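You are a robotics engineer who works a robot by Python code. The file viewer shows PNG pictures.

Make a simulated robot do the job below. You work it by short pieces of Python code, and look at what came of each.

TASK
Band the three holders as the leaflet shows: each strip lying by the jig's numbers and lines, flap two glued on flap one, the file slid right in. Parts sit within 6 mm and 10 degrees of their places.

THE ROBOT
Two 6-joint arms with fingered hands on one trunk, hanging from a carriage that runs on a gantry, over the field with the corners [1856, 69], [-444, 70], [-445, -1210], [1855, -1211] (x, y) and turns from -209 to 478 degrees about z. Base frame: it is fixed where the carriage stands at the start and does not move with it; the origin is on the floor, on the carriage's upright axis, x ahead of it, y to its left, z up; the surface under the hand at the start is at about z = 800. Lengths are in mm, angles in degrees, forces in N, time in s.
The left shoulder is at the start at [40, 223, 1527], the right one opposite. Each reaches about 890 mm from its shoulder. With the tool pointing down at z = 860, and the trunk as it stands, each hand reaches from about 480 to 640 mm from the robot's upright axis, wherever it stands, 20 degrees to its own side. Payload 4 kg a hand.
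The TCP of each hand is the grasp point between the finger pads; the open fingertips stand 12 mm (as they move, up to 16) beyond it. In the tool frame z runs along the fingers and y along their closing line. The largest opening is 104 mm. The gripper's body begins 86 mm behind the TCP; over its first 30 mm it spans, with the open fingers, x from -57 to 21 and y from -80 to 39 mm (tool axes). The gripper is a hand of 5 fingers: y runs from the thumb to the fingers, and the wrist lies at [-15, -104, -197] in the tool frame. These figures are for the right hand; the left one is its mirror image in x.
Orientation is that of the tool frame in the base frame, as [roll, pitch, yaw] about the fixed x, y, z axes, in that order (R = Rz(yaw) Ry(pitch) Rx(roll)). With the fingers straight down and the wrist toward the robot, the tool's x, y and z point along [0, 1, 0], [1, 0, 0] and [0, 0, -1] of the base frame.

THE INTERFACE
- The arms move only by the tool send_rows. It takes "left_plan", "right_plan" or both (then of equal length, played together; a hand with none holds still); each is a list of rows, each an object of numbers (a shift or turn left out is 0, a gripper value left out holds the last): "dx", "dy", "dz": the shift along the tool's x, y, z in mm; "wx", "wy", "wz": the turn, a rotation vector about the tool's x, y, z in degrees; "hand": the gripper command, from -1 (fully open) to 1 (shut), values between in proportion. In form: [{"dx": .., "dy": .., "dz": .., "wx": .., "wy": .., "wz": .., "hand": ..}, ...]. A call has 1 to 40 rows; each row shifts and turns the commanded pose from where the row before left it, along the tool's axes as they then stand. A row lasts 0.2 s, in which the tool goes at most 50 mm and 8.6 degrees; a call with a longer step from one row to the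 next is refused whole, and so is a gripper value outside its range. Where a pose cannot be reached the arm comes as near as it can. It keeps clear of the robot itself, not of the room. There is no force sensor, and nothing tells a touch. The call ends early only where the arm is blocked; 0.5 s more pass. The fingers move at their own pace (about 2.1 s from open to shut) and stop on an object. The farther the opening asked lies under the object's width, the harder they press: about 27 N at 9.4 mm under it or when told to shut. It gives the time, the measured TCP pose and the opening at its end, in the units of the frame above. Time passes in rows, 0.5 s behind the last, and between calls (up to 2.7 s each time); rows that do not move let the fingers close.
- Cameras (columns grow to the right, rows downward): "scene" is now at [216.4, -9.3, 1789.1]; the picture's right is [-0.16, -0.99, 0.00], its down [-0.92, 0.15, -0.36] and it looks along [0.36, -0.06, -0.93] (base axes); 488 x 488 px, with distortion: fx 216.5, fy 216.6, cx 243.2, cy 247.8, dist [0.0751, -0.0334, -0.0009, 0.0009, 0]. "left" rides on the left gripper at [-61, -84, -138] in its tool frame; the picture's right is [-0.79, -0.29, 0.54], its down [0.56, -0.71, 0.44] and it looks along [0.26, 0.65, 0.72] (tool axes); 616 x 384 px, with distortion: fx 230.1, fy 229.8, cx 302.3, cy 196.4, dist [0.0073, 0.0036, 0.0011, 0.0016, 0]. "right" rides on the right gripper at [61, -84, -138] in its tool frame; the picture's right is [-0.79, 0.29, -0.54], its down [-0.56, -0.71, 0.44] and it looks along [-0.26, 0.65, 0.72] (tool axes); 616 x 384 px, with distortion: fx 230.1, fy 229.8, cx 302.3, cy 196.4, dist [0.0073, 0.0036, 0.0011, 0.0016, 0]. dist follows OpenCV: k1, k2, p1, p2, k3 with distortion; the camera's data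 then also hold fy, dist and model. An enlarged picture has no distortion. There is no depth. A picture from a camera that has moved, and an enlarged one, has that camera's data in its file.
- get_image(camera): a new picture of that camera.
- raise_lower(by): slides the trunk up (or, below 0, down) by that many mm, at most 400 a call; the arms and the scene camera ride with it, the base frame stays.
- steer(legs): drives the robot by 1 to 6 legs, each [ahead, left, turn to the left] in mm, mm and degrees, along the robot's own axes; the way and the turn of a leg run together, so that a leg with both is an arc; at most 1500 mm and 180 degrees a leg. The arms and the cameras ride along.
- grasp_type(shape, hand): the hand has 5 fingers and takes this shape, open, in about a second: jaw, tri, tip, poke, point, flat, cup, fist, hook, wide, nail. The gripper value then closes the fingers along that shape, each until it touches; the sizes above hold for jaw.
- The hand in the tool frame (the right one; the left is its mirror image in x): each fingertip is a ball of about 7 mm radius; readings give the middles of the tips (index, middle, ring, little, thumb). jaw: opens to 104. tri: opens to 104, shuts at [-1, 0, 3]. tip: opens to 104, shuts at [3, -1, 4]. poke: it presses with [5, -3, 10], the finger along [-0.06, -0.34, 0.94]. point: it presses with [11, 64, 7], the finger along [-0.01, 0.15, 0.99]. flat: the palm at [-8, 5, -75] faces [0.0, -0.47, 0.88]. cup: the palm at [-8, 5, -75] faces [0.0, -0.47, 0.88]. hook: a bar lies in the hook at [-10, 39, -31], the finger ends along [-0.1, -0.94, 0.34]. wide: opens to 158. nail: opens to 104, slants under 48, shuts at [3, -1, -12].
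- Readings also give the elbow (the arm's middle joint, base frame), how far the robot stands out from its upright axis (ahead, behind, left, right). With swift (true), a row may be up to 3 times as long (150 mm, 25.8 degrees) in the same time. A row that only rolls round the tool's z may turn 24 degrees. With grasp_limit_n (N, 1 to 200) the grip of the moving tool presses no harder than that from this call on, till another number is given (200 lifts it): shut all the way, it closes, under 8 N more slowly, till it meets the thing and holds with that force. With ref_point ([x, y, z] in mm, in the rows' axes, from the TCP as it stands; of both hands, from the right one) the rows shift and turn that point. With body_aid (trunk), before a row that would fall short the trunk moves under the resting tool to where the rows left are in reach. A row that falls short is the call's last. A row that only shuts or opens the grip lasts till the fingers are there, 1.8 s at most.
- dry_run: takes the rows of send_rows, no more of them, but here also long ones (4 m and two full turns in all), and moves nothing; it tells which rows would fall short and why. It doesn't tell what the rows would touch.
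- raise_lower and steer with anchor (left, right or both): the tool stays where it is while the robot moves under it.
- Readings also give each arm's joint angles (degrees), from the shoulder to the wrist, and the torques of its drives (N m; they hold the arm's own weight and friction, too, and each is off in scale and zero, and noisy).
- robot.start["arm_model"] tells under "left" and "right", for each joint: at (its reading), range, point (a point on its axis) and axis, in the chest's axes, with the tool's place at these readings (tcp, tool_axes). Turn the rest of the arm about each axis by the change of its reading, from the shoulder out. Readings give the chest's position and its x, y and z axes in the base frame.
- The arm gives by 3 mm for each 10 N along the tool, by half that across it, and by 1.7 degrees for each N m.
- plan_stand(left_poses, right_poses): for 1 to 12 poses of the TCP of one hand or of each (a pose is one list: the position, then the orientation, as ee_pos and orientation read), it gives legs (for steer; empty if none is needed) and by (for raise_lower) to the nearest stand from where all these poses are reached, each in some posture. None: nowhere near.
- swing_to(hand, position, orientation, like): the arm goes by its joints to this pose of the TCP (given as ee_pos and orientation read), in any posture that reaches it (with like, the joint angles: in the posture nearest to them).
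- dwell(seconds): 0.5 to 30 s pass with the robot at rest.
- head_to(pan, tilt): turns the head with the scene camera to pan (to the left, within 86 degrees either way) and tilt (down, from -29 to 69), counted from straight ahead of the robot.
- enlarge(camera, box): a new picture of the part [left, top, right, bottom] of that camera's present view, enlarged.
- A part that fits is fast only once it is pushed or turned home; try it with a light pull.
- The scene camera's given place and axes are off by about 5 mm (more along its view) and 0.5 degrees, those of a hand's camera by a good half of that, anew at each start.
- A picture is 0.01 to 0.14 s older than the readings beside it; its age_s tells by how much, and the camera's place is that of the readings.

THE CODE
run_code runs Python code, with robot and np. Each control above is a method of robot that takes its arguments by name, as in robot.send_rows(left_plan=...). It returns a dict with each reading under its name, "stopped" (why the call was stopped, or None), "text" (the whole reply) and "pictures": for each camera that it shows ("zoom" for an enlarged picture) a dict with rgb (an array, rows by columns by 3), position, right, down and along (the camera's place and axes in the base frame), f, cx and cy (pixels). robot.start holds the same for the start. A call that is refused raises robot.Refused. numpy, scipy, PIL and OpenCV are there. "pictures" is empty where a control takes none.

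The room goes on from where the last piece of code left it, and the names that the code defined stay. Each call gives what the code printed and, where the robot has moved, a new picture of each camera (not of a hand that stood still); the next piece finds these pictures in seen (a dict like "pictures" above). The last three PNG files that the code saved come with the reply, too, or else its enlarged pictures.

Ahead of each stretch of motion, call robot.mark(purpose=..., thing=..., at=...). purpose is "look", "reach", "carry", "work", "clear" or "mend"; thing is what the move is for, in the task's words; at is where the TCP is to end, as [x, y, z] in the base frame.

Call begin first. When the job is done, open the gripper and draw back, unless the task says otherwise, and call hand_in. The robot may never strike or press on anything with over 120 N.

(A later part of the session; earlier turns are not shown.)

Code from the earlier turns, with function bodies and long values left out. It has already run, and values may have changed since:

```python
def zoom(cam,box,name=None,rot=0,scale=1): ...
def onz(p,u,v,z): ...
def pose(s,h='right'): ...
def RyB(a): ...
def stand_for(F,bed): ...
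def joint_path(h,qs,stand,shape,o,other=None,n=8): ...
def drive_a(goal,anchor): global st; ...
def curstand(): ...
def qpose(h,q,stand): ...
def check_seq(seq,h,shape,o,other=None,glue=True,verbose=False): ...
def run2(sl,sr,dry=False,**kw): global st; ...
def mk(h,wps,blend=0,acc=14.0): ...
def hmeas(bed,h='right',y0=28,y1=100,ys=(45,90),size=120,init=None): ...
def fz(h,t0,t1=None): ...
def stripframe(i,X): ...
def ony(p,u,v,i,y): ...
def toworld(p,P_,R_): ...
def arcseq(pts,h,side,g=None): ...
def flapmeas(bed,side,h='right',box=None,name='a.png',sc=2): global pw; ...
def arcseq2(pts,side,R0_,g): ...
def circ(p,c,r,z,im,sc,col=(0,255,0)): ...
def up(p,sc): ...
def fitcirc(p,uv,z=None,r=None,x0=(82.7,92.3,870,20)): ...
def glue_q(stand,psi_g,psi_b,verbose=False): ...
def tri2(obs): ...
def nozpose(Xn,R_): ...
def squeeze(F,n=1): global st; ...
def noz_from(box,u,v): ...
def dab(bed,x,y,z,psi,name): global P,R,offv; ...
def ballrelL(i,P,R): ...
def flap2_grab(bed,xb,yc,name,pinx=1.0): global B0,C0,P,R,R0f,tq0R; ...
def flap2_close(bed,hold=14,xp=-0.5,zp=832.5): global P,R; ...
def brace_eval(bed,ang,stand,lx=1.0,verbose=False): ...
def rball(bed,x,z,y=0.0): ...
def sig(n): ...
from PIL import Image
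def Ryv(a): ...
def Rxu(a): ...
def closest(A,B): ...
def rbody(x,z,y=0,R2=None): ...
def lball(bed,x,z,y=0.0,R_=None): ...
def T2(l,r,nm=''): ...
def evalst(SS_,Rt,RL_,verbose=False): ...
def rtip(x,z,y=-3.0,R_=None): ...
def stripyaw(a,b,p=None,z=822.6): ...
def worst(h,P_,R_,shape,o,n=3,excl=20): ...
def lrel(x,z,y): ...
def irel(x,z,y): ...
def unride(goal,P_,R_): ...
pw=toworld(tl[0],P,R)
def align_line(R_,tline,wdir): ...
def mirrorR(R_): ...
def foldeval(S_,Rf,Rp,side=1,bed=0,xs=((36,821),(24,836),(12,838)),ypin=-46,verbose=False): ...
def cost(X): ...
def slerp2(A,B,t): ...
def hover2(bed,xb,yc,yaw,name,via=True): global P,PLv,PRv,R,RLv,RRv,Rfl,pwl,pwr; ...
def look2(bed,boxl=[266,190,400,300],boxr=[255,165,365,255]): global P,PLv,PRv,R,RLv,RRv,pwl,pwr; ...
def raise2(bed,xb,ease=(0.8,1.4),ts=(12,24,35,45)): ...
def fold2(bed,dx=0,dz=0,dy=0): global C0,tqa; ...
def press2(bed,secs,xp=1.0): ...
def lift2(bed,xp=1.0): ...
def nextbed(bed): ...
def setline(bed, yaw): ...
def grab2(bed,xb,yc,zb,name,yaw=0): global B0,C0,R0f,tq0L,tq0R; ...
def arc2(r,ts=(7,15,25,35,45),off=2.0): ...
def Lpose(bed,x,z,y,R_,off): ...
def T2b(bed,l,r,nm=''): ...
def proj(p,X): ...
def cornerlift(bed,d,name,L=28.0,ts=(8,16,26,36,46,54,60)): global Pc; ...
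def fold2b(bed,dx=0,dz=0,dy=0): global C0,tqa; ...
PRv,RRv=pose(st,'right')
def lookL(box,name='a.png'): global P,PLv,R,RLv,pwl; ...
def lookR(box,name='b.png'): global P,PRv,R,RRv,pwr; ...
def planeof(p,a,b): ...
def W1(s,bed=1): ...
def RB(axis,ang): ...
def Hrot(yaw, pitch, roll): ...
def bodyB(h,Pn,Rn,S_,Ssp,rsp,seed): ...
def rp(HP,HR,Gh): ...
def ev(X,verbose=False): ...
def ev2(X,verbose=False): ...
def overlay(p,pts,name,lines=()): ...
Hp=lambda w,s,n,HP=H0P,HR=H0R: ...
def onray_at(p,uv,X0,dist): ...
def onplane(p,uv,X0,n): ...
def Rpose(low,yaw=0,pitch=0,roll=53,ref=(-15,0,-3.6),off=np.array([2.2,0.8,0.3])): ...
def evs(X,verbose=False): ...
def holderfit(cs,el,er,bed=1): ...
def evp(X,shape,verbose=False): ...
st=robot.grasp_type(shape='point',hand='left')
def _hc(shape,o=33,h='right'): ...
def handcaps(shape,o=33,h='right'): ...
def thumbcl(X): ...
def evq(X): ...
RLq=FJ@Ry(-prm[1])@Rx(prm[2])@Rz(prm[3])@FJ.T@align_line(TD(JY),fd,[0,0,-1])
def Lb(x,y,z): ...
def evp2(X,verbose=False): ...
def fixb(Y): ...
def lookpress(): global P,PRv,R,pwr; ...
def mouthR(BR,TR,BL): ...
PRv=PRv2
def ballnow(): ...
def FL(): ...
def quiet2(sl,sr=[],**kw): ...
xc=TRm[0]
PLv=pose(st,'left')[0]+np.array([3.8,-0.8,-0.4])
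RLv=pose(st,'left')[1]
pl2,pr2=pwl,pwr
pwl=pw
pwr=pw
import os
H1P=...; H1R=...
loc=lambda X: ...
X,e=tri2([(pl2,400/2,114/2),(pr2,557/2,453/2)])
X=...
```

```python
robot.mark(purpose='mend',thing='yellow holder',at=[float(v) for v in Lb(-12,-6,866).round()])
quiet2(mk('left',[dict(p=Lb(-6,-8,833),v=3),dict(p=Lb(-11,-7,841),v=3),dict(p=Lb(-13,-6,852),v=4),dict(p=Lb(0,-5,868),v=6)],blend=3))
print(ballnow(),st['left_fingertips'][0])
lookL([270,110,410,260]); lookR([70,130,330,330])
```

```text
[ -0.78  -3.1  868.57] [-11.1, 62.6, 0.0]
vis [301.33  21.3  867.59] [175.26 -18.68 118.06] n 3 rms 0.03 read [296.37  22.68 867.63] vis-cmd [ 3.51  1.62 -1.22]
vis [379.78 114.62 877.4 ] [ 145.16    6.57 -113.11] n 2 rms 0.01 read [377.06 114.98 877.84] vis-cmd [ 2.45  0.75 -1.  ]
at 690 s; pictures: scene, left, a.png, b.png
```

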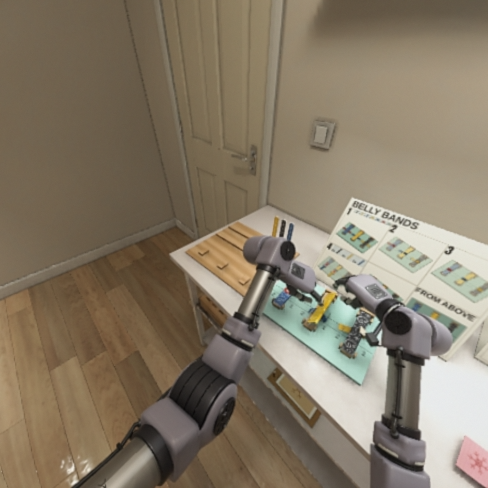

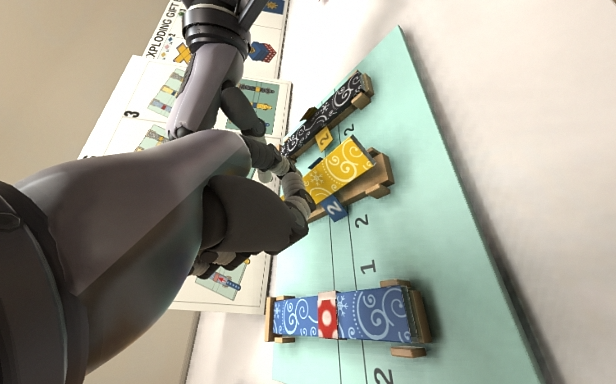

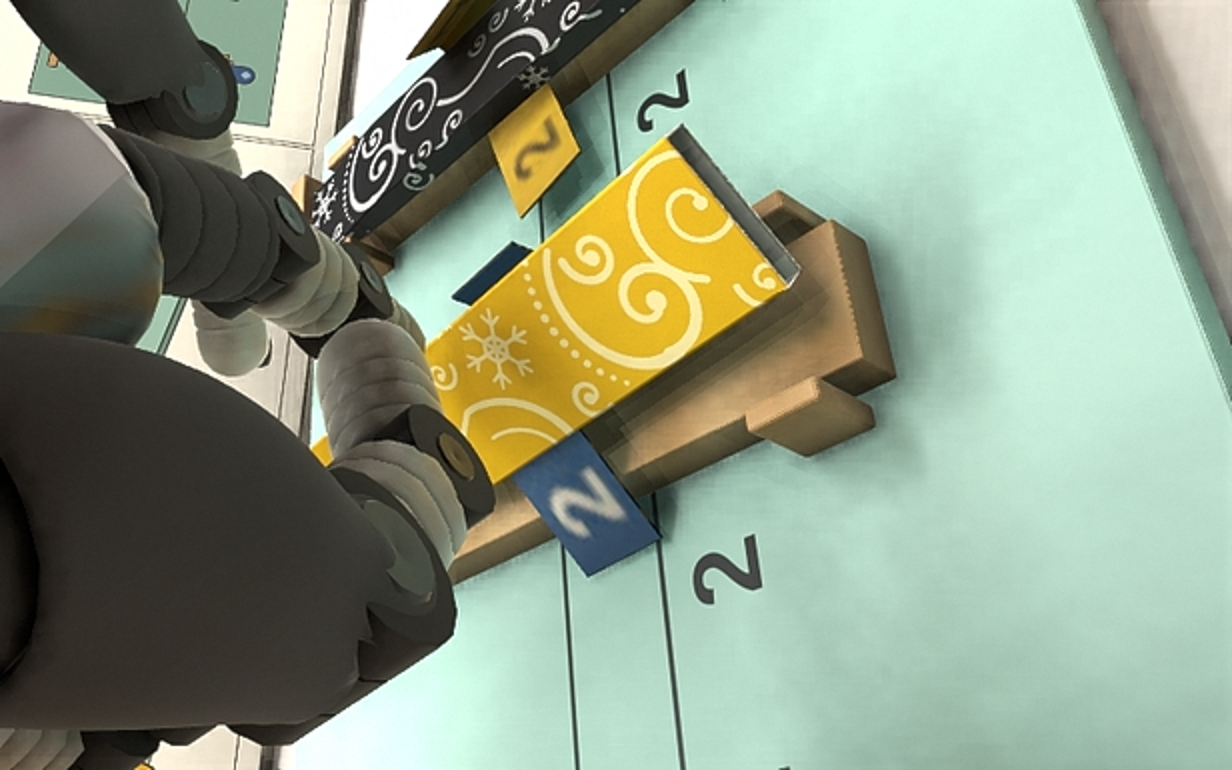

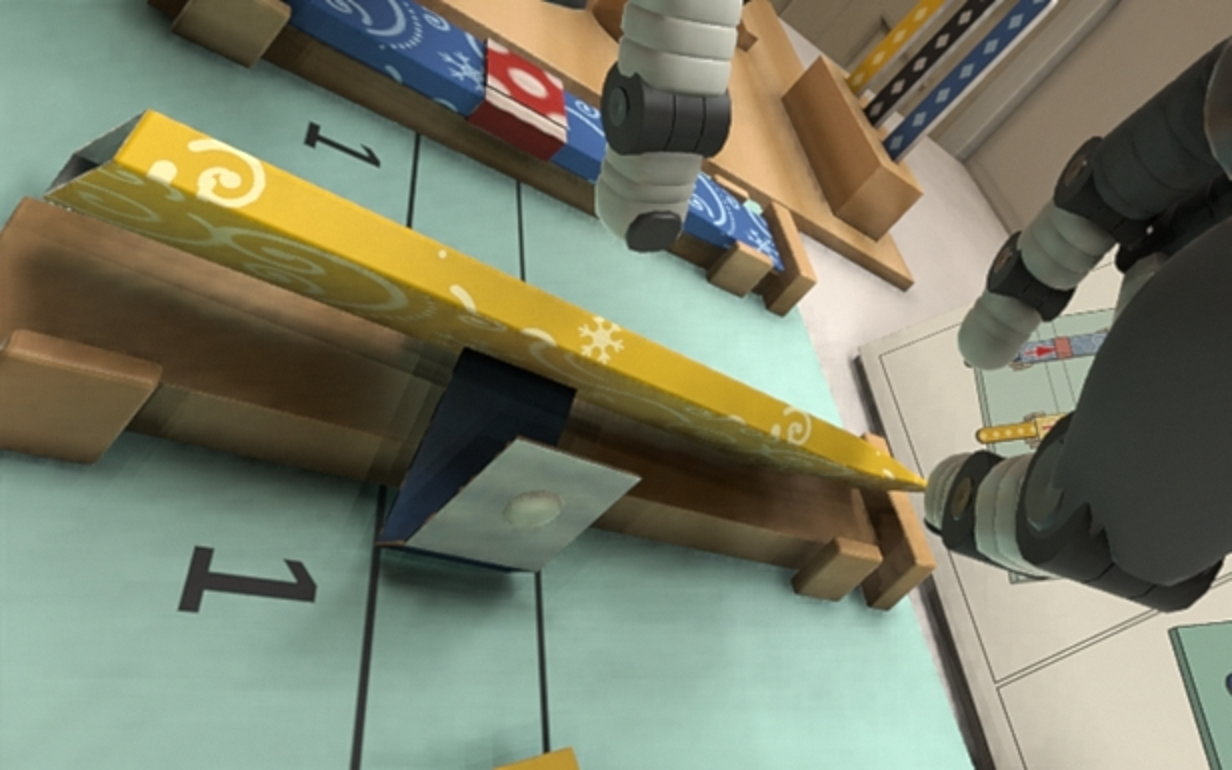

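```python
import inspect
r1=robot.get_image(camera='left'); r2=robot.get_image(camera='right'); r3=robot.get_image(camera='scene')
Image.fromarray(r1['pictures']['left']['rgb']).resize((1232,768),Image.LANCZOS).save('a.png')
Image.fromarray(r2['pictures']['right']['rgb']).resize((1232,768),Image.LANCZOS).save('b.png')
Image.fromarray(r3['pictures']['scene']['rgb']).resize((976,976),Image.LANCZOS).save('c.png')
print(st['text'])
```

```text
clock: 689.8
left_ee_pos: [297.7, 22.6, 869.0]
left_orientation: [175.3, -18.6, 117.9]
left_opening: 96.0
left_shape: point
left_fingertips: [[-11.1, 62.6, 0.0], [9.7, -7.0, -57.9], [25.8, -10.8, -63.3], [41.6, -10.6, -66.8], [-17.2, 31.4, -27.3]]
left_joint angles: [59.7, -15.6, 0.0, 56.8, 28.9, -90.3, -77.2]
left_joint torques: [22.41, -3.13, -0.23, 7.26, 0.09, 0.46, 0.04]
left_elbow: [348.6, -354.2, 969.9]
right_ee_pos: [377.4, 114.5, 878.4]
right_orientation: [145.1, 6.7, -113.1]
right_opening: 21.1
right_shape: tip
right_fingertips: [[8.1, 15.8, 4.4], [-10.4, -4.7, -46.6], [-25.7, -7.2, -55.7], [-42.0, -10.6, -61.6], [0.3, -18.0, 3.9]]
right_joint angles: [42.5, -4.2, 0.0, 79.0, 37.1, -60.9, -42.8]
right_joint torques: [18.03, -2.1, 0.14, 6.02, -0.11, 0.71, 0.18]
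right_elbow: [663.9, -248.0, 878.8]
left joints allow a turn about the tool's z of: [20.0, -30.0]
right joints allow a turn about the tool's z of: [50.0, -70.0]
trunk travel left (down, up): [-366.0, 434.0]
robot x, y, heading: [617.4, -597.8, 117.1]
stands out: [775.0, 94.0, 291.0, 295.0]
chest position: [620.1, -598.8, 1111.7]
chest axes: [[-0.4543, 0.8909, 0.0002], [-0.8909, -0.4543, 0.0], [0.0001, -0.0001, 1.0]]
head pan, tilt: [20.0, 40.0]
at 690 s; pictures: a.png, b.png, c.png
```

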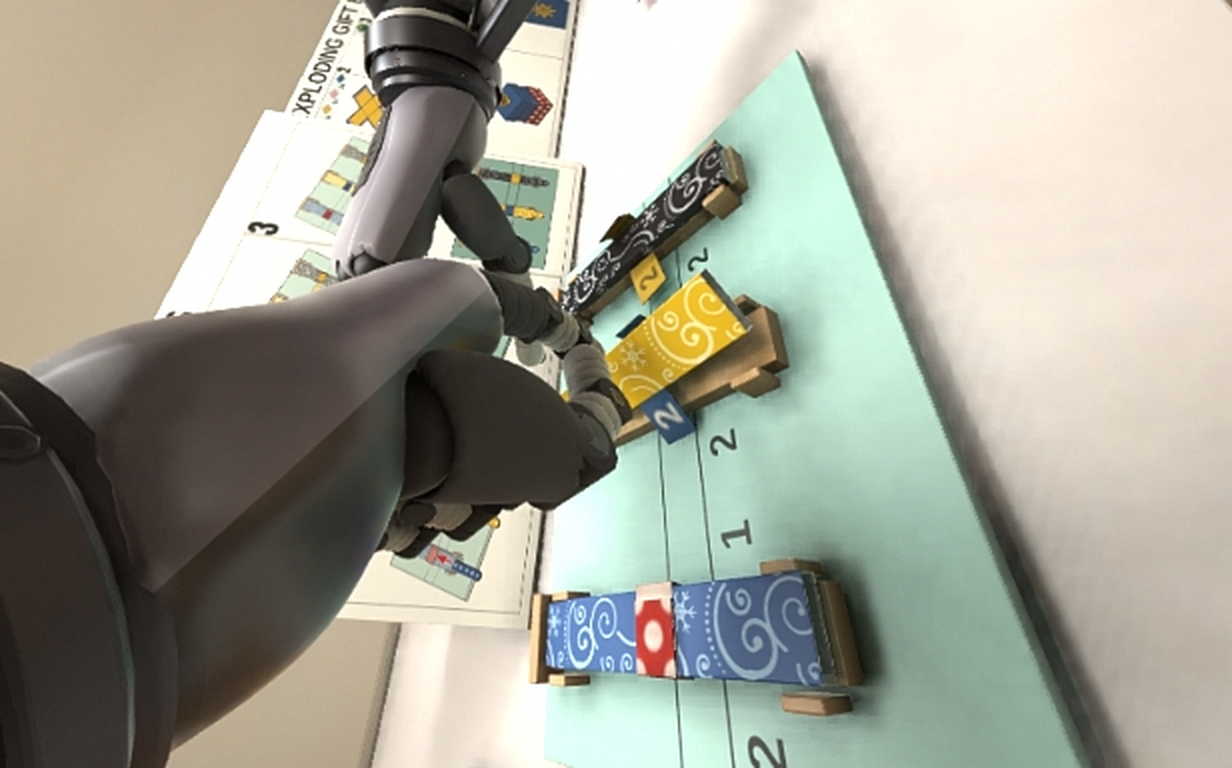

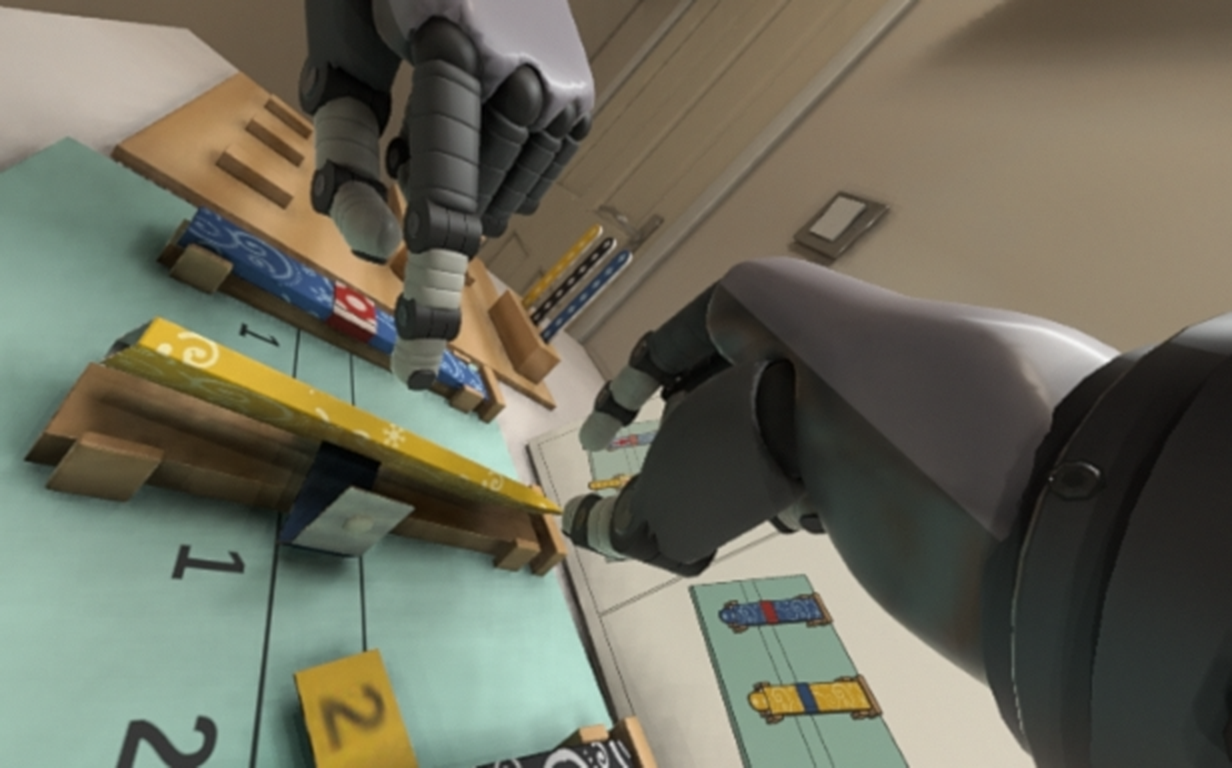

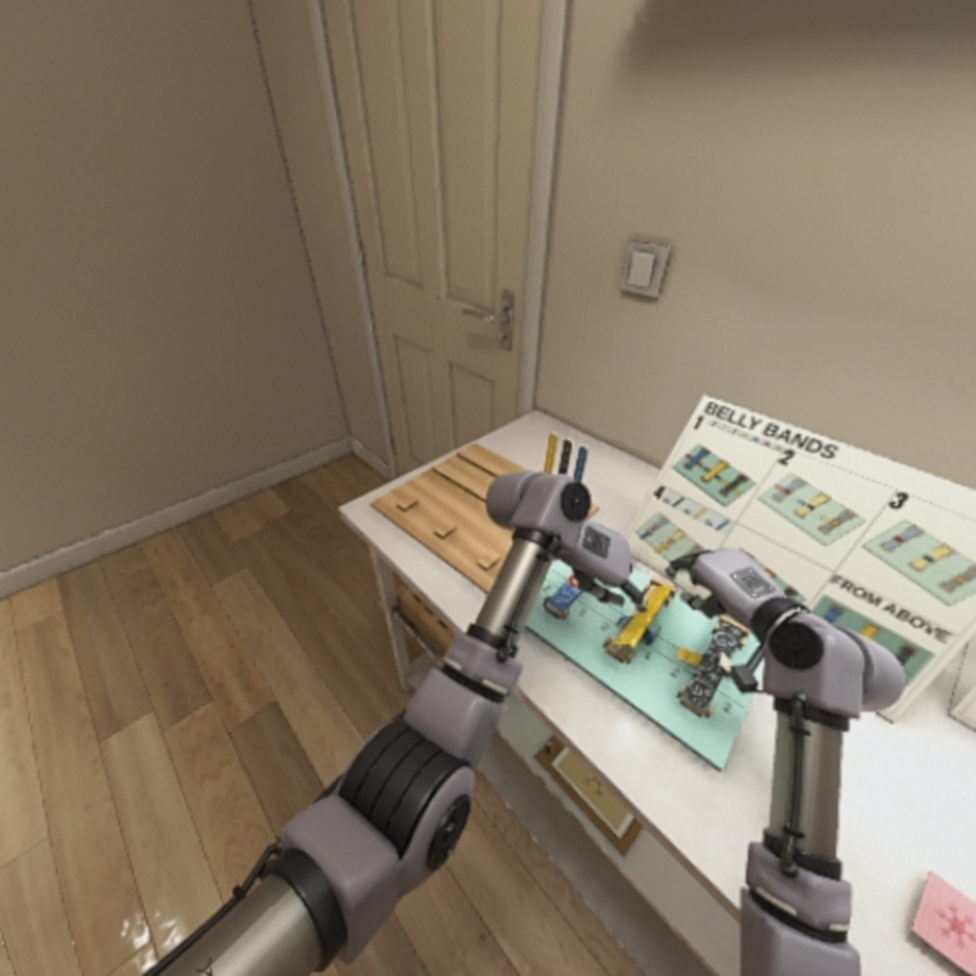

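```python
lookL([300,120,410,240]); lookR([30,140,290,300])
zoom('right',[120,200,230,290],'c.png',scale=1.5)
```

```text
vis [301.33  21.3  867.59] [175.26 -18.68 118.06] n 3 rms 0.03 read [296.37  22.68 867.63] vis-cmd [ 3.51  1.62 -1.22]
vis [379.79 114.63 877.4 ] [ 145.16    6.57 -113.11] n 2 rms 0.01 read [377.06 114.98 877.84] vis-cmd [ 2.45  0.75 -1.  ]
at 690 s; pictures: a.png, b.png, c.png
```

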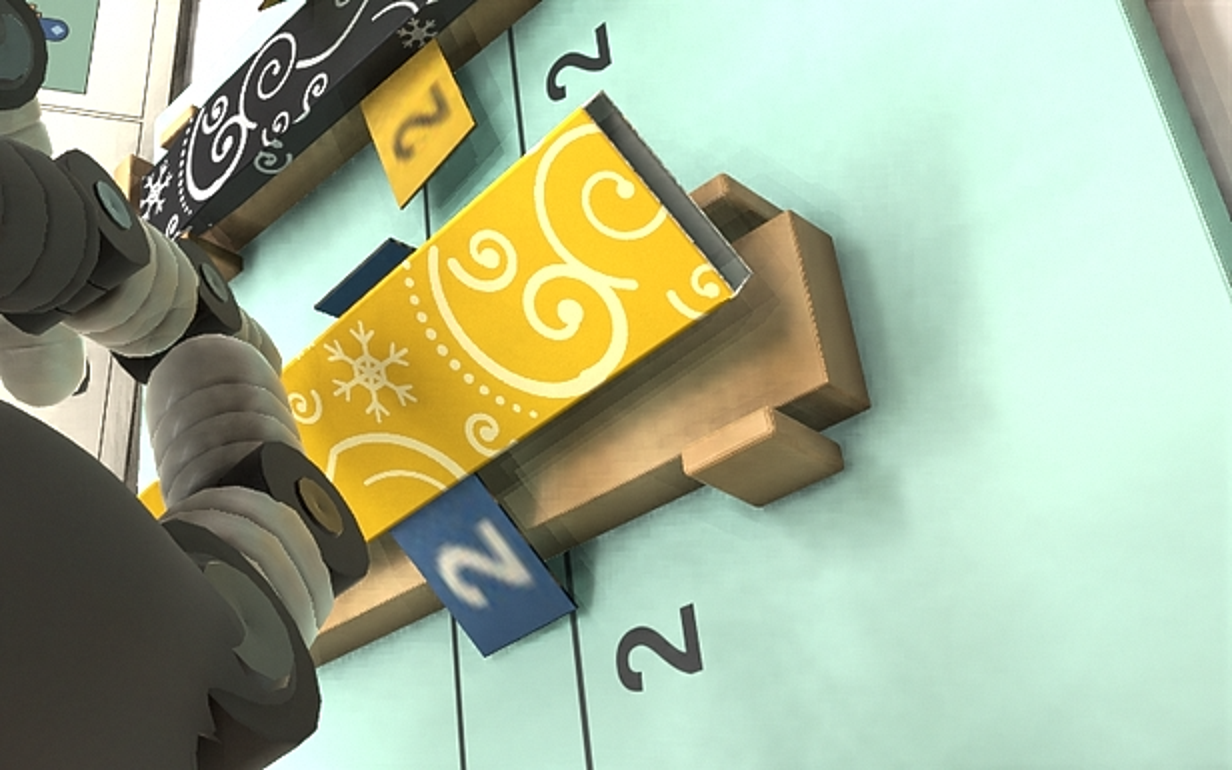

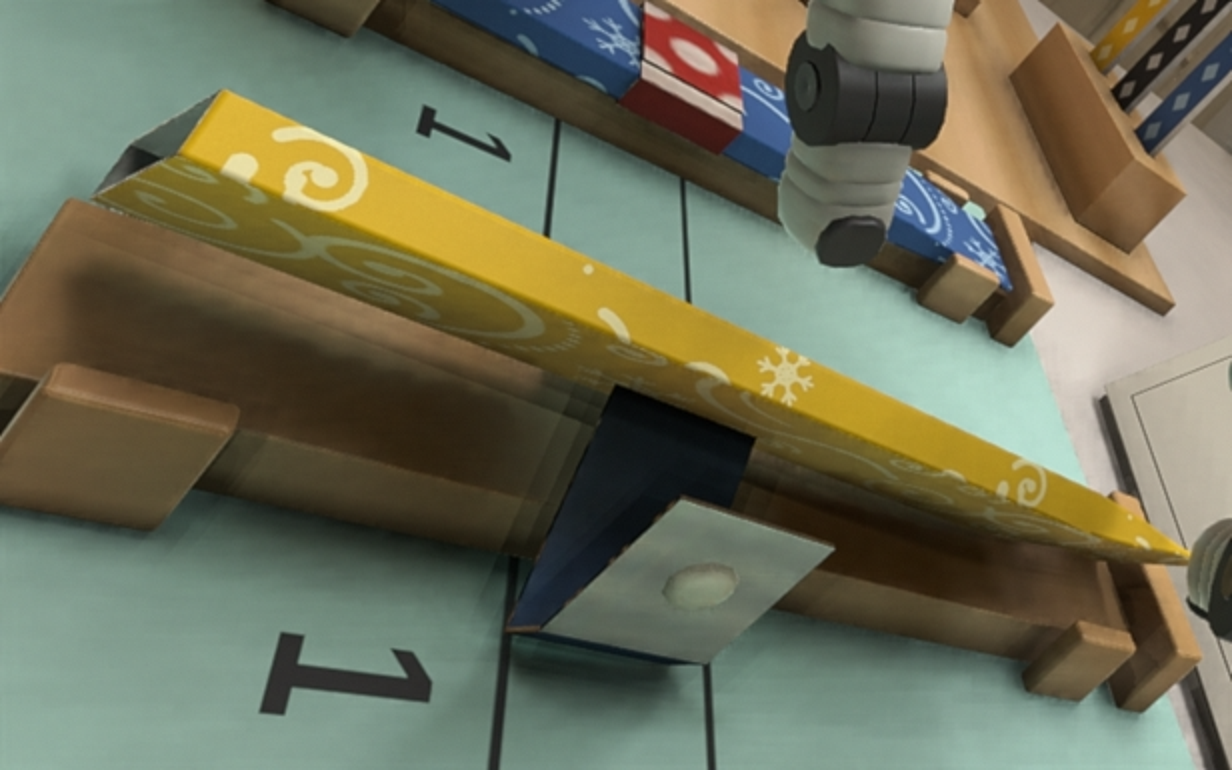

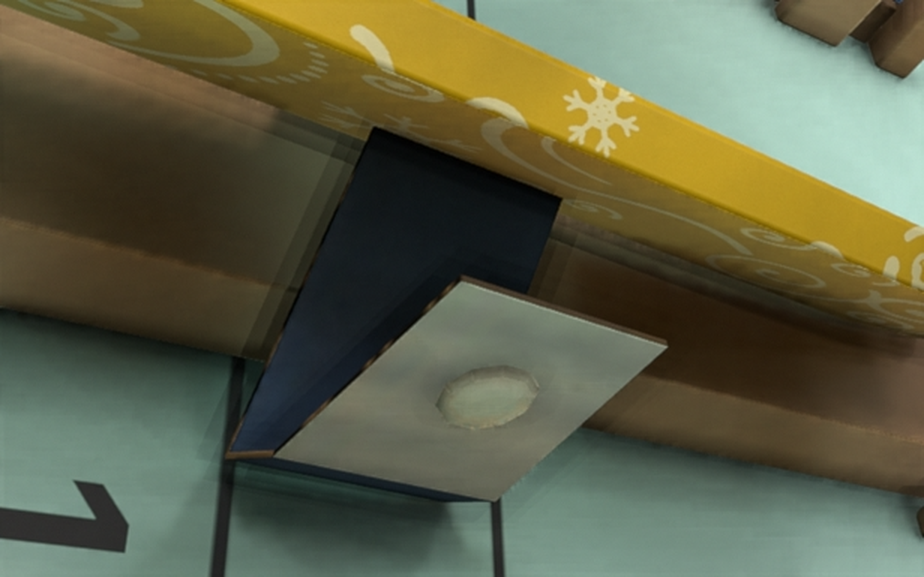

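```python
HP,HR=holderfit(dict(TR=((585,108),(224,90)),TL=((733,295),(133,143)),BR=((603,92),(179,155)),BL=((752,272),(93,197))),[(585/2,108/2),(285/2,370/2)],[(224/2,90/2),(1000/2,463/2)]) if False else (None,None)
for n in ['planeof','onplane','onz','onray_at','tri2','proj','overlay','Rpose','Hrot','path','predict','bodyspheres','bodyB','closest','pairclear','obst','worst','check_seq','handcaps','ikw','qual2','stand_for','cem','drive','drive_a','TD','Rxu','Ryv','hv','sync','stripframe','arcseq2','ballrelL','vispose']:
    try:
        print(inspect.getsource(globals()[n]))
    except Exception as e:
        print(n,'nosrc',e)
```

```text
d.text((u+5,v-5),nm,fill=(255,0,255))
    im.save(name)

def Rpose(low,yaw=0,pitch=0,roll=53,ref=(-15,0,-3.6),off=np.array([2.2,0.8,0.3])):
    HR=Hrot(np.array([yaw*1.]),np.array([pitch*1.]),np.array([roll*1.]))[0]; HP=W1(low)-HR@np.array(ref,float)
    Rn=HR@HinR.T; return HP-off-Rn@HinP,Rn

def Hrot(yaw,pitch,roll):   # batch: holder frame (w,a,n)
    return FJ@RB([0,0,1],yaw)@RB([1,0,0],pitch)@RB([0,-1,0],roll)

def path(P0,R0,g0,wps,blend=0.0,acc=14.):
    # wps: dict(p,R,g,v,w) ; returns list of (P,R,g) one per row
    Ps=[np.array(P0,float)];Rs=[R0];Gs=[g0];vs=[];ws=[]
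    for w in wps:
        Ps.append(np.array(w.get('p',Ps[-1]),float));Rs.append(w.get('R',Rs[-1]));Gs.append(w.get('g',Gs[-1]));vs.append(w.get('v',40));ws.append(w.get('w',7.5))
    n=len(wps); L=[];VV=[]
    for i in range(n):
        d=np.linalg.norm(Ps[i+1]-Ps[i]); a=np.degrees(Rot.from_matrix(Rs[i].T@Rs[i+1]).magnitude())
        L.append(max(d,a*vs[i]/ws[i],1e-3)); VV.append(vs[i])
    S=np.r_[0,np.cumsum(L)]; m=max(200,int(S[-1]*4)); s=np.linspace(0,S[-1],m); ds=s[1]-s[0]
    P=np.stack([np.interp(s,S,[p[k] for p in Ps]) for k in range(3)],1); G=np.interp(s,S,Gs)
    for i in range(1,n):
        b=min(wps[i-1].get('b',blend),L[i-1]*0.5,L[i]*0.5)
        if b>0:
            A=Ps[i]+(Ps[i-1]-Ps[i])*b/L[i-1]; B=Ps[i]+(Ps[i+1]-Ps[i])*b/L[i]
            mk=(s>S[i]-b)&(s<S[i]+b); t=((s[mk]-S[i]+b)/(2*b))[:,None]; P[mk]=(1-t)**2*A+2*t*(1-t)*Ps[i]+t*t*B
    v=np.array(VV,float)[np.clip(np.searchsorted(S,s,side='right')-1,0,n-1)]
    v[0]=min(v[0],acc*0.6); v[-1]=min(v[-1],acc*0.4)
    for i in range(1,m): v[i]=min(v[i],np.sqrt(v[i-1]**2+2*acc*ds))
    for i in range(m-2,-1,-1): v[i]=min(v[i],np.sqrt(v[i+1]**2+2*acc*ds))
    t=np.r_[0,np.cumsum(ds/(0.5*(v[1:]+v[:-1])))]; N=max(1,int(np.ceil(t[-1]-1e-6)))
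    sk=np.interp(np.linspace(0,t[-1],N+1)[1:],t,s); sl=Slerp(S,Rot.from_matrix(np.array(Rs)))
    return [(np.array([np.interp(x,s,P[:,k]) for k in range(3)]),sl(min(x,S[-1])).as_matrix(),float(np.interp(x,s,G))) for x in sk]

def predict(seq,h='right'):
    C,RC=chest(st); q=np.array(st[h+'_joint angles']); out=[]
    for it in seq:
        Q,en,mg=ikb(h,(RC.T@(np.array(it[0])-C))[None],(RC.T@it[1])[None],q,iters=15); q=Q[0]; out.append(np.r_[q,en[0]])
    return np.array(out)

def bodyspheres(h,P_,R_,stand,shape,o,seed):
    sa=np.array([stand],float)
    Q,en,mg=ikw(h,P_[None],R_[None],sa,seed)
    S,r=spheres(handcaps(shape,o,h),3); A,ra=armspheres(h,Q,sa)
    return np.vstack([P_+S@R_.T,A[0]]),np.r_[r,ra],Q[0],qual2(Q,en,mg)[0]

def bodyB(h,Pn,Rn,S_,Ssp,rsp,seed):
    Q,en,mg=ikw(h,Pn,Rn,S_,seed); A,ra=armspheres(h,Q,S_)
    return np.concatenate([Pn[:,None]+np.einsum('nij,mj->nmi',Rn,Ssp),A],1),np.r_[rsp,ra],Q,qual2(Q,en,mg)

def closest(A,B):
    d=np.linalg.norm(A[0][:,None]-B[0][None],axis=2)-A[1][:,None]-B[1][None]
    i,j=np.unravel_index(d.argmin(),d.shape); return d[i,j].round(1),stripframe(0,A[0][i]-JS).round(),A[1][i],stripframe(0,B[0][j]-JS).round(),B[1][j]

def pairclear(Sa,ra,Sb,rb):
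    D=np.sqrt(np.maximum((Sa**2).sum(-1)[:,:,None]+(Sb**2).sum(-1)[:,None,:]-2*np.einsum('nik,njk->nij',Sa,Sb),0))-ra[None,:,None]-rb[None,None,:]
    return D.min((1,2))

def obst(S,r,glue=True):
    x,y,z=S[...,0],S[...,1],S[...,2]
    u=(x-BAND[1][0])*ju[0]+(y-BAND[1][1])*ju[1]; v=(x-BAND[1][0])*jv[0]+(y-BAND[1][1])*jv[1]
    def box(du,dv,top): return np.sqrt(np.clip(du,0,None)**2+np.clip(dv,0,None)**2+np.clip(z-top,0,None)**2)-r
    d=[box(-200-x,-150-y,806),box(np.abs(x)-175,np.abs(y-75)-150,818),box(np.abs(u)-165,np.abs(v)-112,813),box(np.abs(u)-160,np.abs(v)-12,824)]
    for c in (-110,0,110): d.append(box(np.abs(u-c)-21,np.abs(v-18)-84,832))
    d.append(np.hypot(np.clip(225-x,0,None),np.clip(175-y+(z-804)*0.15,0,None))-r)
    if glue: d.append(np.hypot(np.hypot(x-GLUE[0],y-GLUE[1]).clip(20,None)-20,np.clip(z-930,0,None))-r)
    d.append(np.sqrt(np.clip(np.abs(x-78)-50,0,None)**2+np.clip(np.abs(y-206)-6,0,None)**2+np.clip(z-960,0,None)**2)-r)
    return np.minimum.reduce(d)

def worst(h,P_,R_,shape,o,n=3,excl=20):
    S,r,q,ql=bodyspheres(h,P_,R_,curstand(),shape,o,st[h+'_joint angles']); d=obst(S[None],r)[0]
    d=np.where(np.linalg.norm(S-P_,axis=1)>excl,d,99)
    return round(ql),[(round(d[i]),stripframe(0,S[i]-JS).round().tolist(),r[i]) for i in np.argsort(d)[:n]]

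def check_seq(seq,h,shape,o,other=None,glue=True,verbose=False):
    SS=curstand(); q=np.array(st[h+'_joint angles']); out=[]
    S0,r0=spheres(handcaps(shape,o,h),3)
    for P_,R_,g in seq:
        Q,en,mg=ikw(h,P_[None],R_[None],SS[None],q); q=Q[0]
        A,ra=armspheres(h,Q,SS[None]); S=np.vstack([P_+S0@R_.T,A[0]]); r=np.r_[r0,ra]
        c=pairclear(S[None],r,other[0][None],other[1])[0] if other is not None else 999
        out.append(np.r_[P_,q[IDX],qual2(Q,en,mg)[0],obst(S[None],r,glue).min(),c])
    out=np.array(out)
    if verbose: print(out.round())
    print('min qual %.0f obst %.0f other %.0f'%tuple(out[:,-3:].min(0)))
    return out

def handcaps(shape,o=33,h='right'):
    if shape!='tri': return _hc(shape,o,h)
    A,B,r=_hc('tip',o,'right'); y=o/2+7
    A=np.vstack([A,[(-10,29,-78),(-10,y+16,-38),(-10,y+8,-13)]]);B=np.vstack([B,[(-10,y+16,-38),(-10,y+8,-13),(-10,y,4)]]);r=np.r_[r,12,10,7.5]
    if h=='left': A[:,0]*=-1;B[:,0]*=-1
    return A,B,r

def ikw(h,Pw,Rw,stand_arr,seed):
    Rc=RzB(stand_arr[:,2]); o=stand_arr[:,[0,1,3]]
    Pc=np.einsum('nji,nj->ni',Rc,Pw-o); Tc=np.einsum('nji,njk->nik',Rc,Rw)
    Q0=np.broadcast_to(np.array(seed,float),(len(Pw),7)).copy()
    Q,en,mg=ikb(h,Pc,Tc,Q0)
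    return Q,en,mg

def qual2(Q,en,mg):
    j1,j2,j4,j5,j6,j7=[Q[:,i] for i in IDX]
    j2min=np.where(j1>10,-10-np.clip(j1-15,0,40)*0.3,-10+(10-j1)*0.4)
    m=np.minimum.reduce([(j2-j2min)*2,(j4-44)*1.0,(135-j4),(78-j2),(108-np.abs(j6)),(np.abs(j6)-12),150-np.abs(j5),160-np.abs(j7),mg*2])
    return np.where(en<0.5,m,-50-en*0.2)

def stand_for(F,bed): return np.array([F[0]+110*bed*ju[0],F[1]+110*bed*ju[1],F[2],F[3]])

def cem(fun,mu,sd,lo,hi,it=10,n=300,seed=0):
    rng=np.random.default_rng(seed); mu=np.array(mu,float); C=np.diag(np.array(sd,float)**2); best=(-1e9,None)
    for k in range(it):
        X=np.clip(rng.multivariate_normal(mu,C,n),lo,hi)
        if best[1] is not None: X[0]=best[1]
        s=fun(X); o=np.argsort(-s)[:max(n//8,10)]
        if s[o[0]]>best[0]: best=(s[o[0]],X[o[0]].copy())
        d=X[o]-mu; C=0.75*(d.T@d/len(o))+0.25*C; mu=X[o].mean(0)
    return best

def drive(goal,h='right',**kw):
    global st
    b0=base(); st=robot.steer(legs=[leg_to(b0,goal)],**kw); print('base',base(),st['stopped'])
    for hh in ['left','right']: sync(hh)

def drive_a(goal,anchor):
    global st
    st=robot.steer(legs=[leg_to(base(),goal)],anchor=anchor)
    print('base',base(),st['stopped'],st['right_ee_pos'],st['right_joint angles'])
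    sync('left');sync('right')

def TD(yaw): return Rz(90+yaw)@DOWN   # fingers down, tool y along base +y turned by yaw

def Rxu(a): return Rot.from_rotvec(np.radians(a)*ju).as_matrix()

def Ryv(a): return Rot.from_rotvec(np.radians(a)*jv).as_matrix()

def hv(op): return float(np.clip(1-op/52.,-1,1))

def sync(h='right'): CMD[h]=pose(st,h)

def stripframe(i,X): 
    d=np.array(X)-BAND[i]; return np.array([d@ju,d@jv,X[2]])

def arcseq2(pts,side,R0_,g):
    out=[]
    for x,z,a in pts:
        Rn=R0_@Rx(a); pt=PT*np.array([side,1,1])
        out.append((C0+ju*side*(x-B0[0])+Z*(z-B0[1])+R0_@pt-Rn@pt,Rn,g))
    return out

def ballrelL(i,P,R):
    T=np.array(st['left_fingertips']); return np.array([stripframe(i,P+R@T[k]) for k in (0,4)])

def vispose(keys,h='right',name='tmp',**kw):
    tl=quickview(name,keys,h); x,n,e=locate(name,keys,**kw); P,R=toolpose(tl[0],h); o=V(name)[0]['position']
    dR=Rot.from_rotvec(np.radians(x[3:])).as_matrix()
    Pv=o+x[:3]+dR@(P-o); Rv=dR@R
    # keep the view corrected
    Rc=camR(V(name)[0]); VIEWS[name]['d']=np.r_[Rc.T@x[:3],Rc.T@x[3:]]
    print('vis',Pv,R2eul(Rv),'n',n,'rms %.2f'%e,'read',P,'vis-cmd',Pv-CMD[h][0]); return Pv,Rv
at 690 s; pictures: none, as the robot has not moved
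```

```python
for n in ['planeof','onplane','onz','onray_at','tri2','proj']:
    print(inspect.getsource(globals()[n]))
h2=lambda p:(p[0]/2,p[1]/2)
try:
    HP,HR=holderfit(dict(TR=((585,108),(224,90)),TL=((733,295),(133,143)),BR=((603,92),(179,155)),BL=((752,272),(93,197))),[h2((585,108)),h2((285,370))],[h2((224,90)),h2((1000,463))])
    print(stripframe(1,HP))
except Exception as e: print('err',e)
T2b(1,(390,238),(683,497),'f1 tip front'); T2b(1,(314,306),(834,546),'f1 tip rear')
```

```text
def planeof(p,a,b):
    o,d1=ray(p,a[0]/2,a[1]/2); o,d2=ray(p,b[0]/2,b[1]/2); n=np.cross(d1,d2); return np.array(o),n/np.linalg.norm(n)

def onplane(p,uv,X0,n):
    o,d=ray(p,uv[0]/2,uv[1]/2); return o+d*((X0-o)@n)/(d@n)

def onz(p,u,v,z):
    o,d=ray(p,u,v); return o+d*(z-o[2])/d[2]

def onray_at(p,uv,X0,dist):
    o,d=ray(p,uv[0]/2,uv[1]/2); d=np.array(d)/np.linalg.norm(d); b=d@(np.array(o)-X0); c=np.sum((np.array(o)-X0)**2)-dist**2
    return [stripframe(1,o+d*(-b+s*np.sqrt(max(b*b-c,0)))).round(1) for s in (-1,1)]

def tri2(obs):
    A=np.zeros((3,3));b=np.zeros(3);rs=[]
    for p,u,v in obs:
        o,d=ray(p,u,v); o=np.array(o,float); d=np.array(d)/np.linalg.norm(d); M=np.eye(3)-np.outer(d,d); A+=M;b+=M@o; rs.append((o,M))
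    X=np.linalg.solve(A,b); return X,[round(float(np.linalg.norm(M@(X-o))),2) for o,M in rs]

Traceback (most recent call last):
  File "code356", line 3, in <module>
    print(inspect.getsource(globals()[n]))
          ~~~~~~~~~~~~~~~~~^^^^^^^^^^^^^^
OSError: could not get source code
at 690 s; pictures: none, as the robot has not moved
```

```python
HP,HR=holderfit(dict(TR=((585,108),(224,90)),TL=((733,295),(133,143)),BR=((603,92),(179,155)),BL=((752,272),(93,197))),[(585,108),(285,370)],[(224,90),(1000,463)])
print(stripframe(1,HP))
T2b(1,(390,238),(683,497),'f1 tip front'); T2b(1,(314,306),(834,546),'f1 tip rear')
Hl=lambda X:(HR.T@(X-HP)).round(1)
w_,a_,n_=HR.T
for nm,uv in dict(root_f=(479,477),root_r=(392,533),end_f=(577,607),end_r=(486,657)).items():
    X=onplane(pwl,uv,HP-0.55*n_,n_); print(nm,Hl(X),stripframe(1,X).round(1))
for nm,uv in dict(Af=(617,385),Ar=(756,437)).items():
    X=onplane(pwr,uv,HP-3.6*n_,n_); print(nm,Hl(X),stripframe(1,X).round(1))
Xa=onplane(pwr,(617,385),HP-3.6*n_,n_)
X=onplane(pwr,(508,630),Xa,a_); print('A',Hl(X),stripframe(1,X).round(1))
X=onplane(pwr,(508,630),Xa,w_); print('A',Hl(X),stripframe(1,X).round(1))
for nm,uv in dict(g1=(57,365),g2=(238,405),g3=(0,430)).items():
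    print(nm,stripframe(1,onz(pwr,uv[0]/2,uv[1]/2,828)).round(1))
for nm,uv in dict(g1=(770,407),g2=(684,458),g3=(686,474),g4=(773,437),r1=(722,174),r2=(692,195)).items():
    print(nm,stripframe(1,onz(pwl,uv[0]/2,uv[1]/2,828)).round(1))
for nm,uv in dict(b1=(790,210),b2=(827,384)).items():
    print(nm,stripframe(1,onz(pwl,uv[0]/2,uv[1]/2,822)).round(1))
```

```text
TR [ 13.  -61.7 859.2] [0.28, 0.28]
TL [ -6.1 -63.8 837.1] [0.01, 0.01]
BR [ 18.2 -61.7 854.8] [0.1, 0.1]
BL [ -1.  -64.2 832.9] [0.17, 0.17]
axis [-0.01  1.   -0.1 ] w [0.65 0.08 0.75] roll 49 yaw 0.6 pitch -5.5
[ 37.9  126.1   29.68]
[ 43.28 122.82  -4.43]
[  5.99 -62.86 846.01]
f1 tip front [ 31.4 -11.3 844.8] [0.24, 0.24]
f1 tip rear [ 30.9   9.4 843.2] [0.12, 0.12]
root_f [-16.9  53.8  -0.5] [ -5.2 -10.7 827.8]
root_r [-16.7  75.8  -0.5] [ -5.3  11.2 825.9]
end_f [-41.9  55.4  -0.5] [-21.6 -11.  808.8]
end_r [-42.4  77.6  -0.5] [-22.2  11.  806.4]
Af [-2.2 49.1 -3.6] [  6.7 -14.4 837.3]
Ar [ 0.4 67.7 -3.6] [  8.3   4.3 837.5]
A [  0.1  49.1 -33.8] [ 31.  -15.8 819.4]
A [ -2.2  50.  -33.7] [ 29.5 -15.  817.6]
g1 [ 17.4 -60.  828. ]
g2 [ 16.6 -46.8 828. ]
g3 [ 26.5 -61.1 828. ]
g1 [-17.1 -60.5 828. ]
g2 [-18.4 -47.1 828. ]
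g3 [-20.7 -47.  828. ]
g4 [-21.3 -60.1 828. ]
r1 [ 20.4 -59.9 828. ]
r2 [ 20.1 -54.8 828. ]
b1 [ 13.7 -65.2 822. ]
b2 [-13.8 -65.2 822. ]
at 690 s; pictures: none, as the robot has not moved
```

```python
for z in (813.3,814.5,816):
    for nm,uv in dict(end_f=(577,607),end_r=(486,657)).items():
        X=onz(pwl,uv[0]/2,uv[1]/2,z); print(z,nm,Hl(X),stripframe(1,X).round(1))
print('cam',stripframe(1,pwl['position']),Hl(np.array(pwl['position'])))
pz=zoom('left',[312,185,372,230],'a.png',scale=2)
pz2=zoom('left',[340,130,390,180],'c.png',scale=2)
pz3=zoom('right',[45,150,105,195],'b.png',scale=2)
```

```text
813.3 end_f [-40.5  51.4   4.1] [-24.1 -14.7 813.3]
813.3 end_r [-40.2  70.4   6.5] [-26.    4.4 813.3]
814.5 end_f [-40.1  50.3   5.3] [-24.8 -15.7 814.5]
814.5 end_r [-39.8  69.2   7.7] [-26.6   3.3 814.5]
816 end_f [-39.6  48.9   6.8] [-25.6 -16.9 816. ]
816 end_r [-39.3  67.7   9.2] [-27.4   1.9 816. ]
cam [-112.9  -145.59  972.04] [ 10.5 -93.1 167.6]
at 690 s; pictures: a.png, c.png, b.png
```

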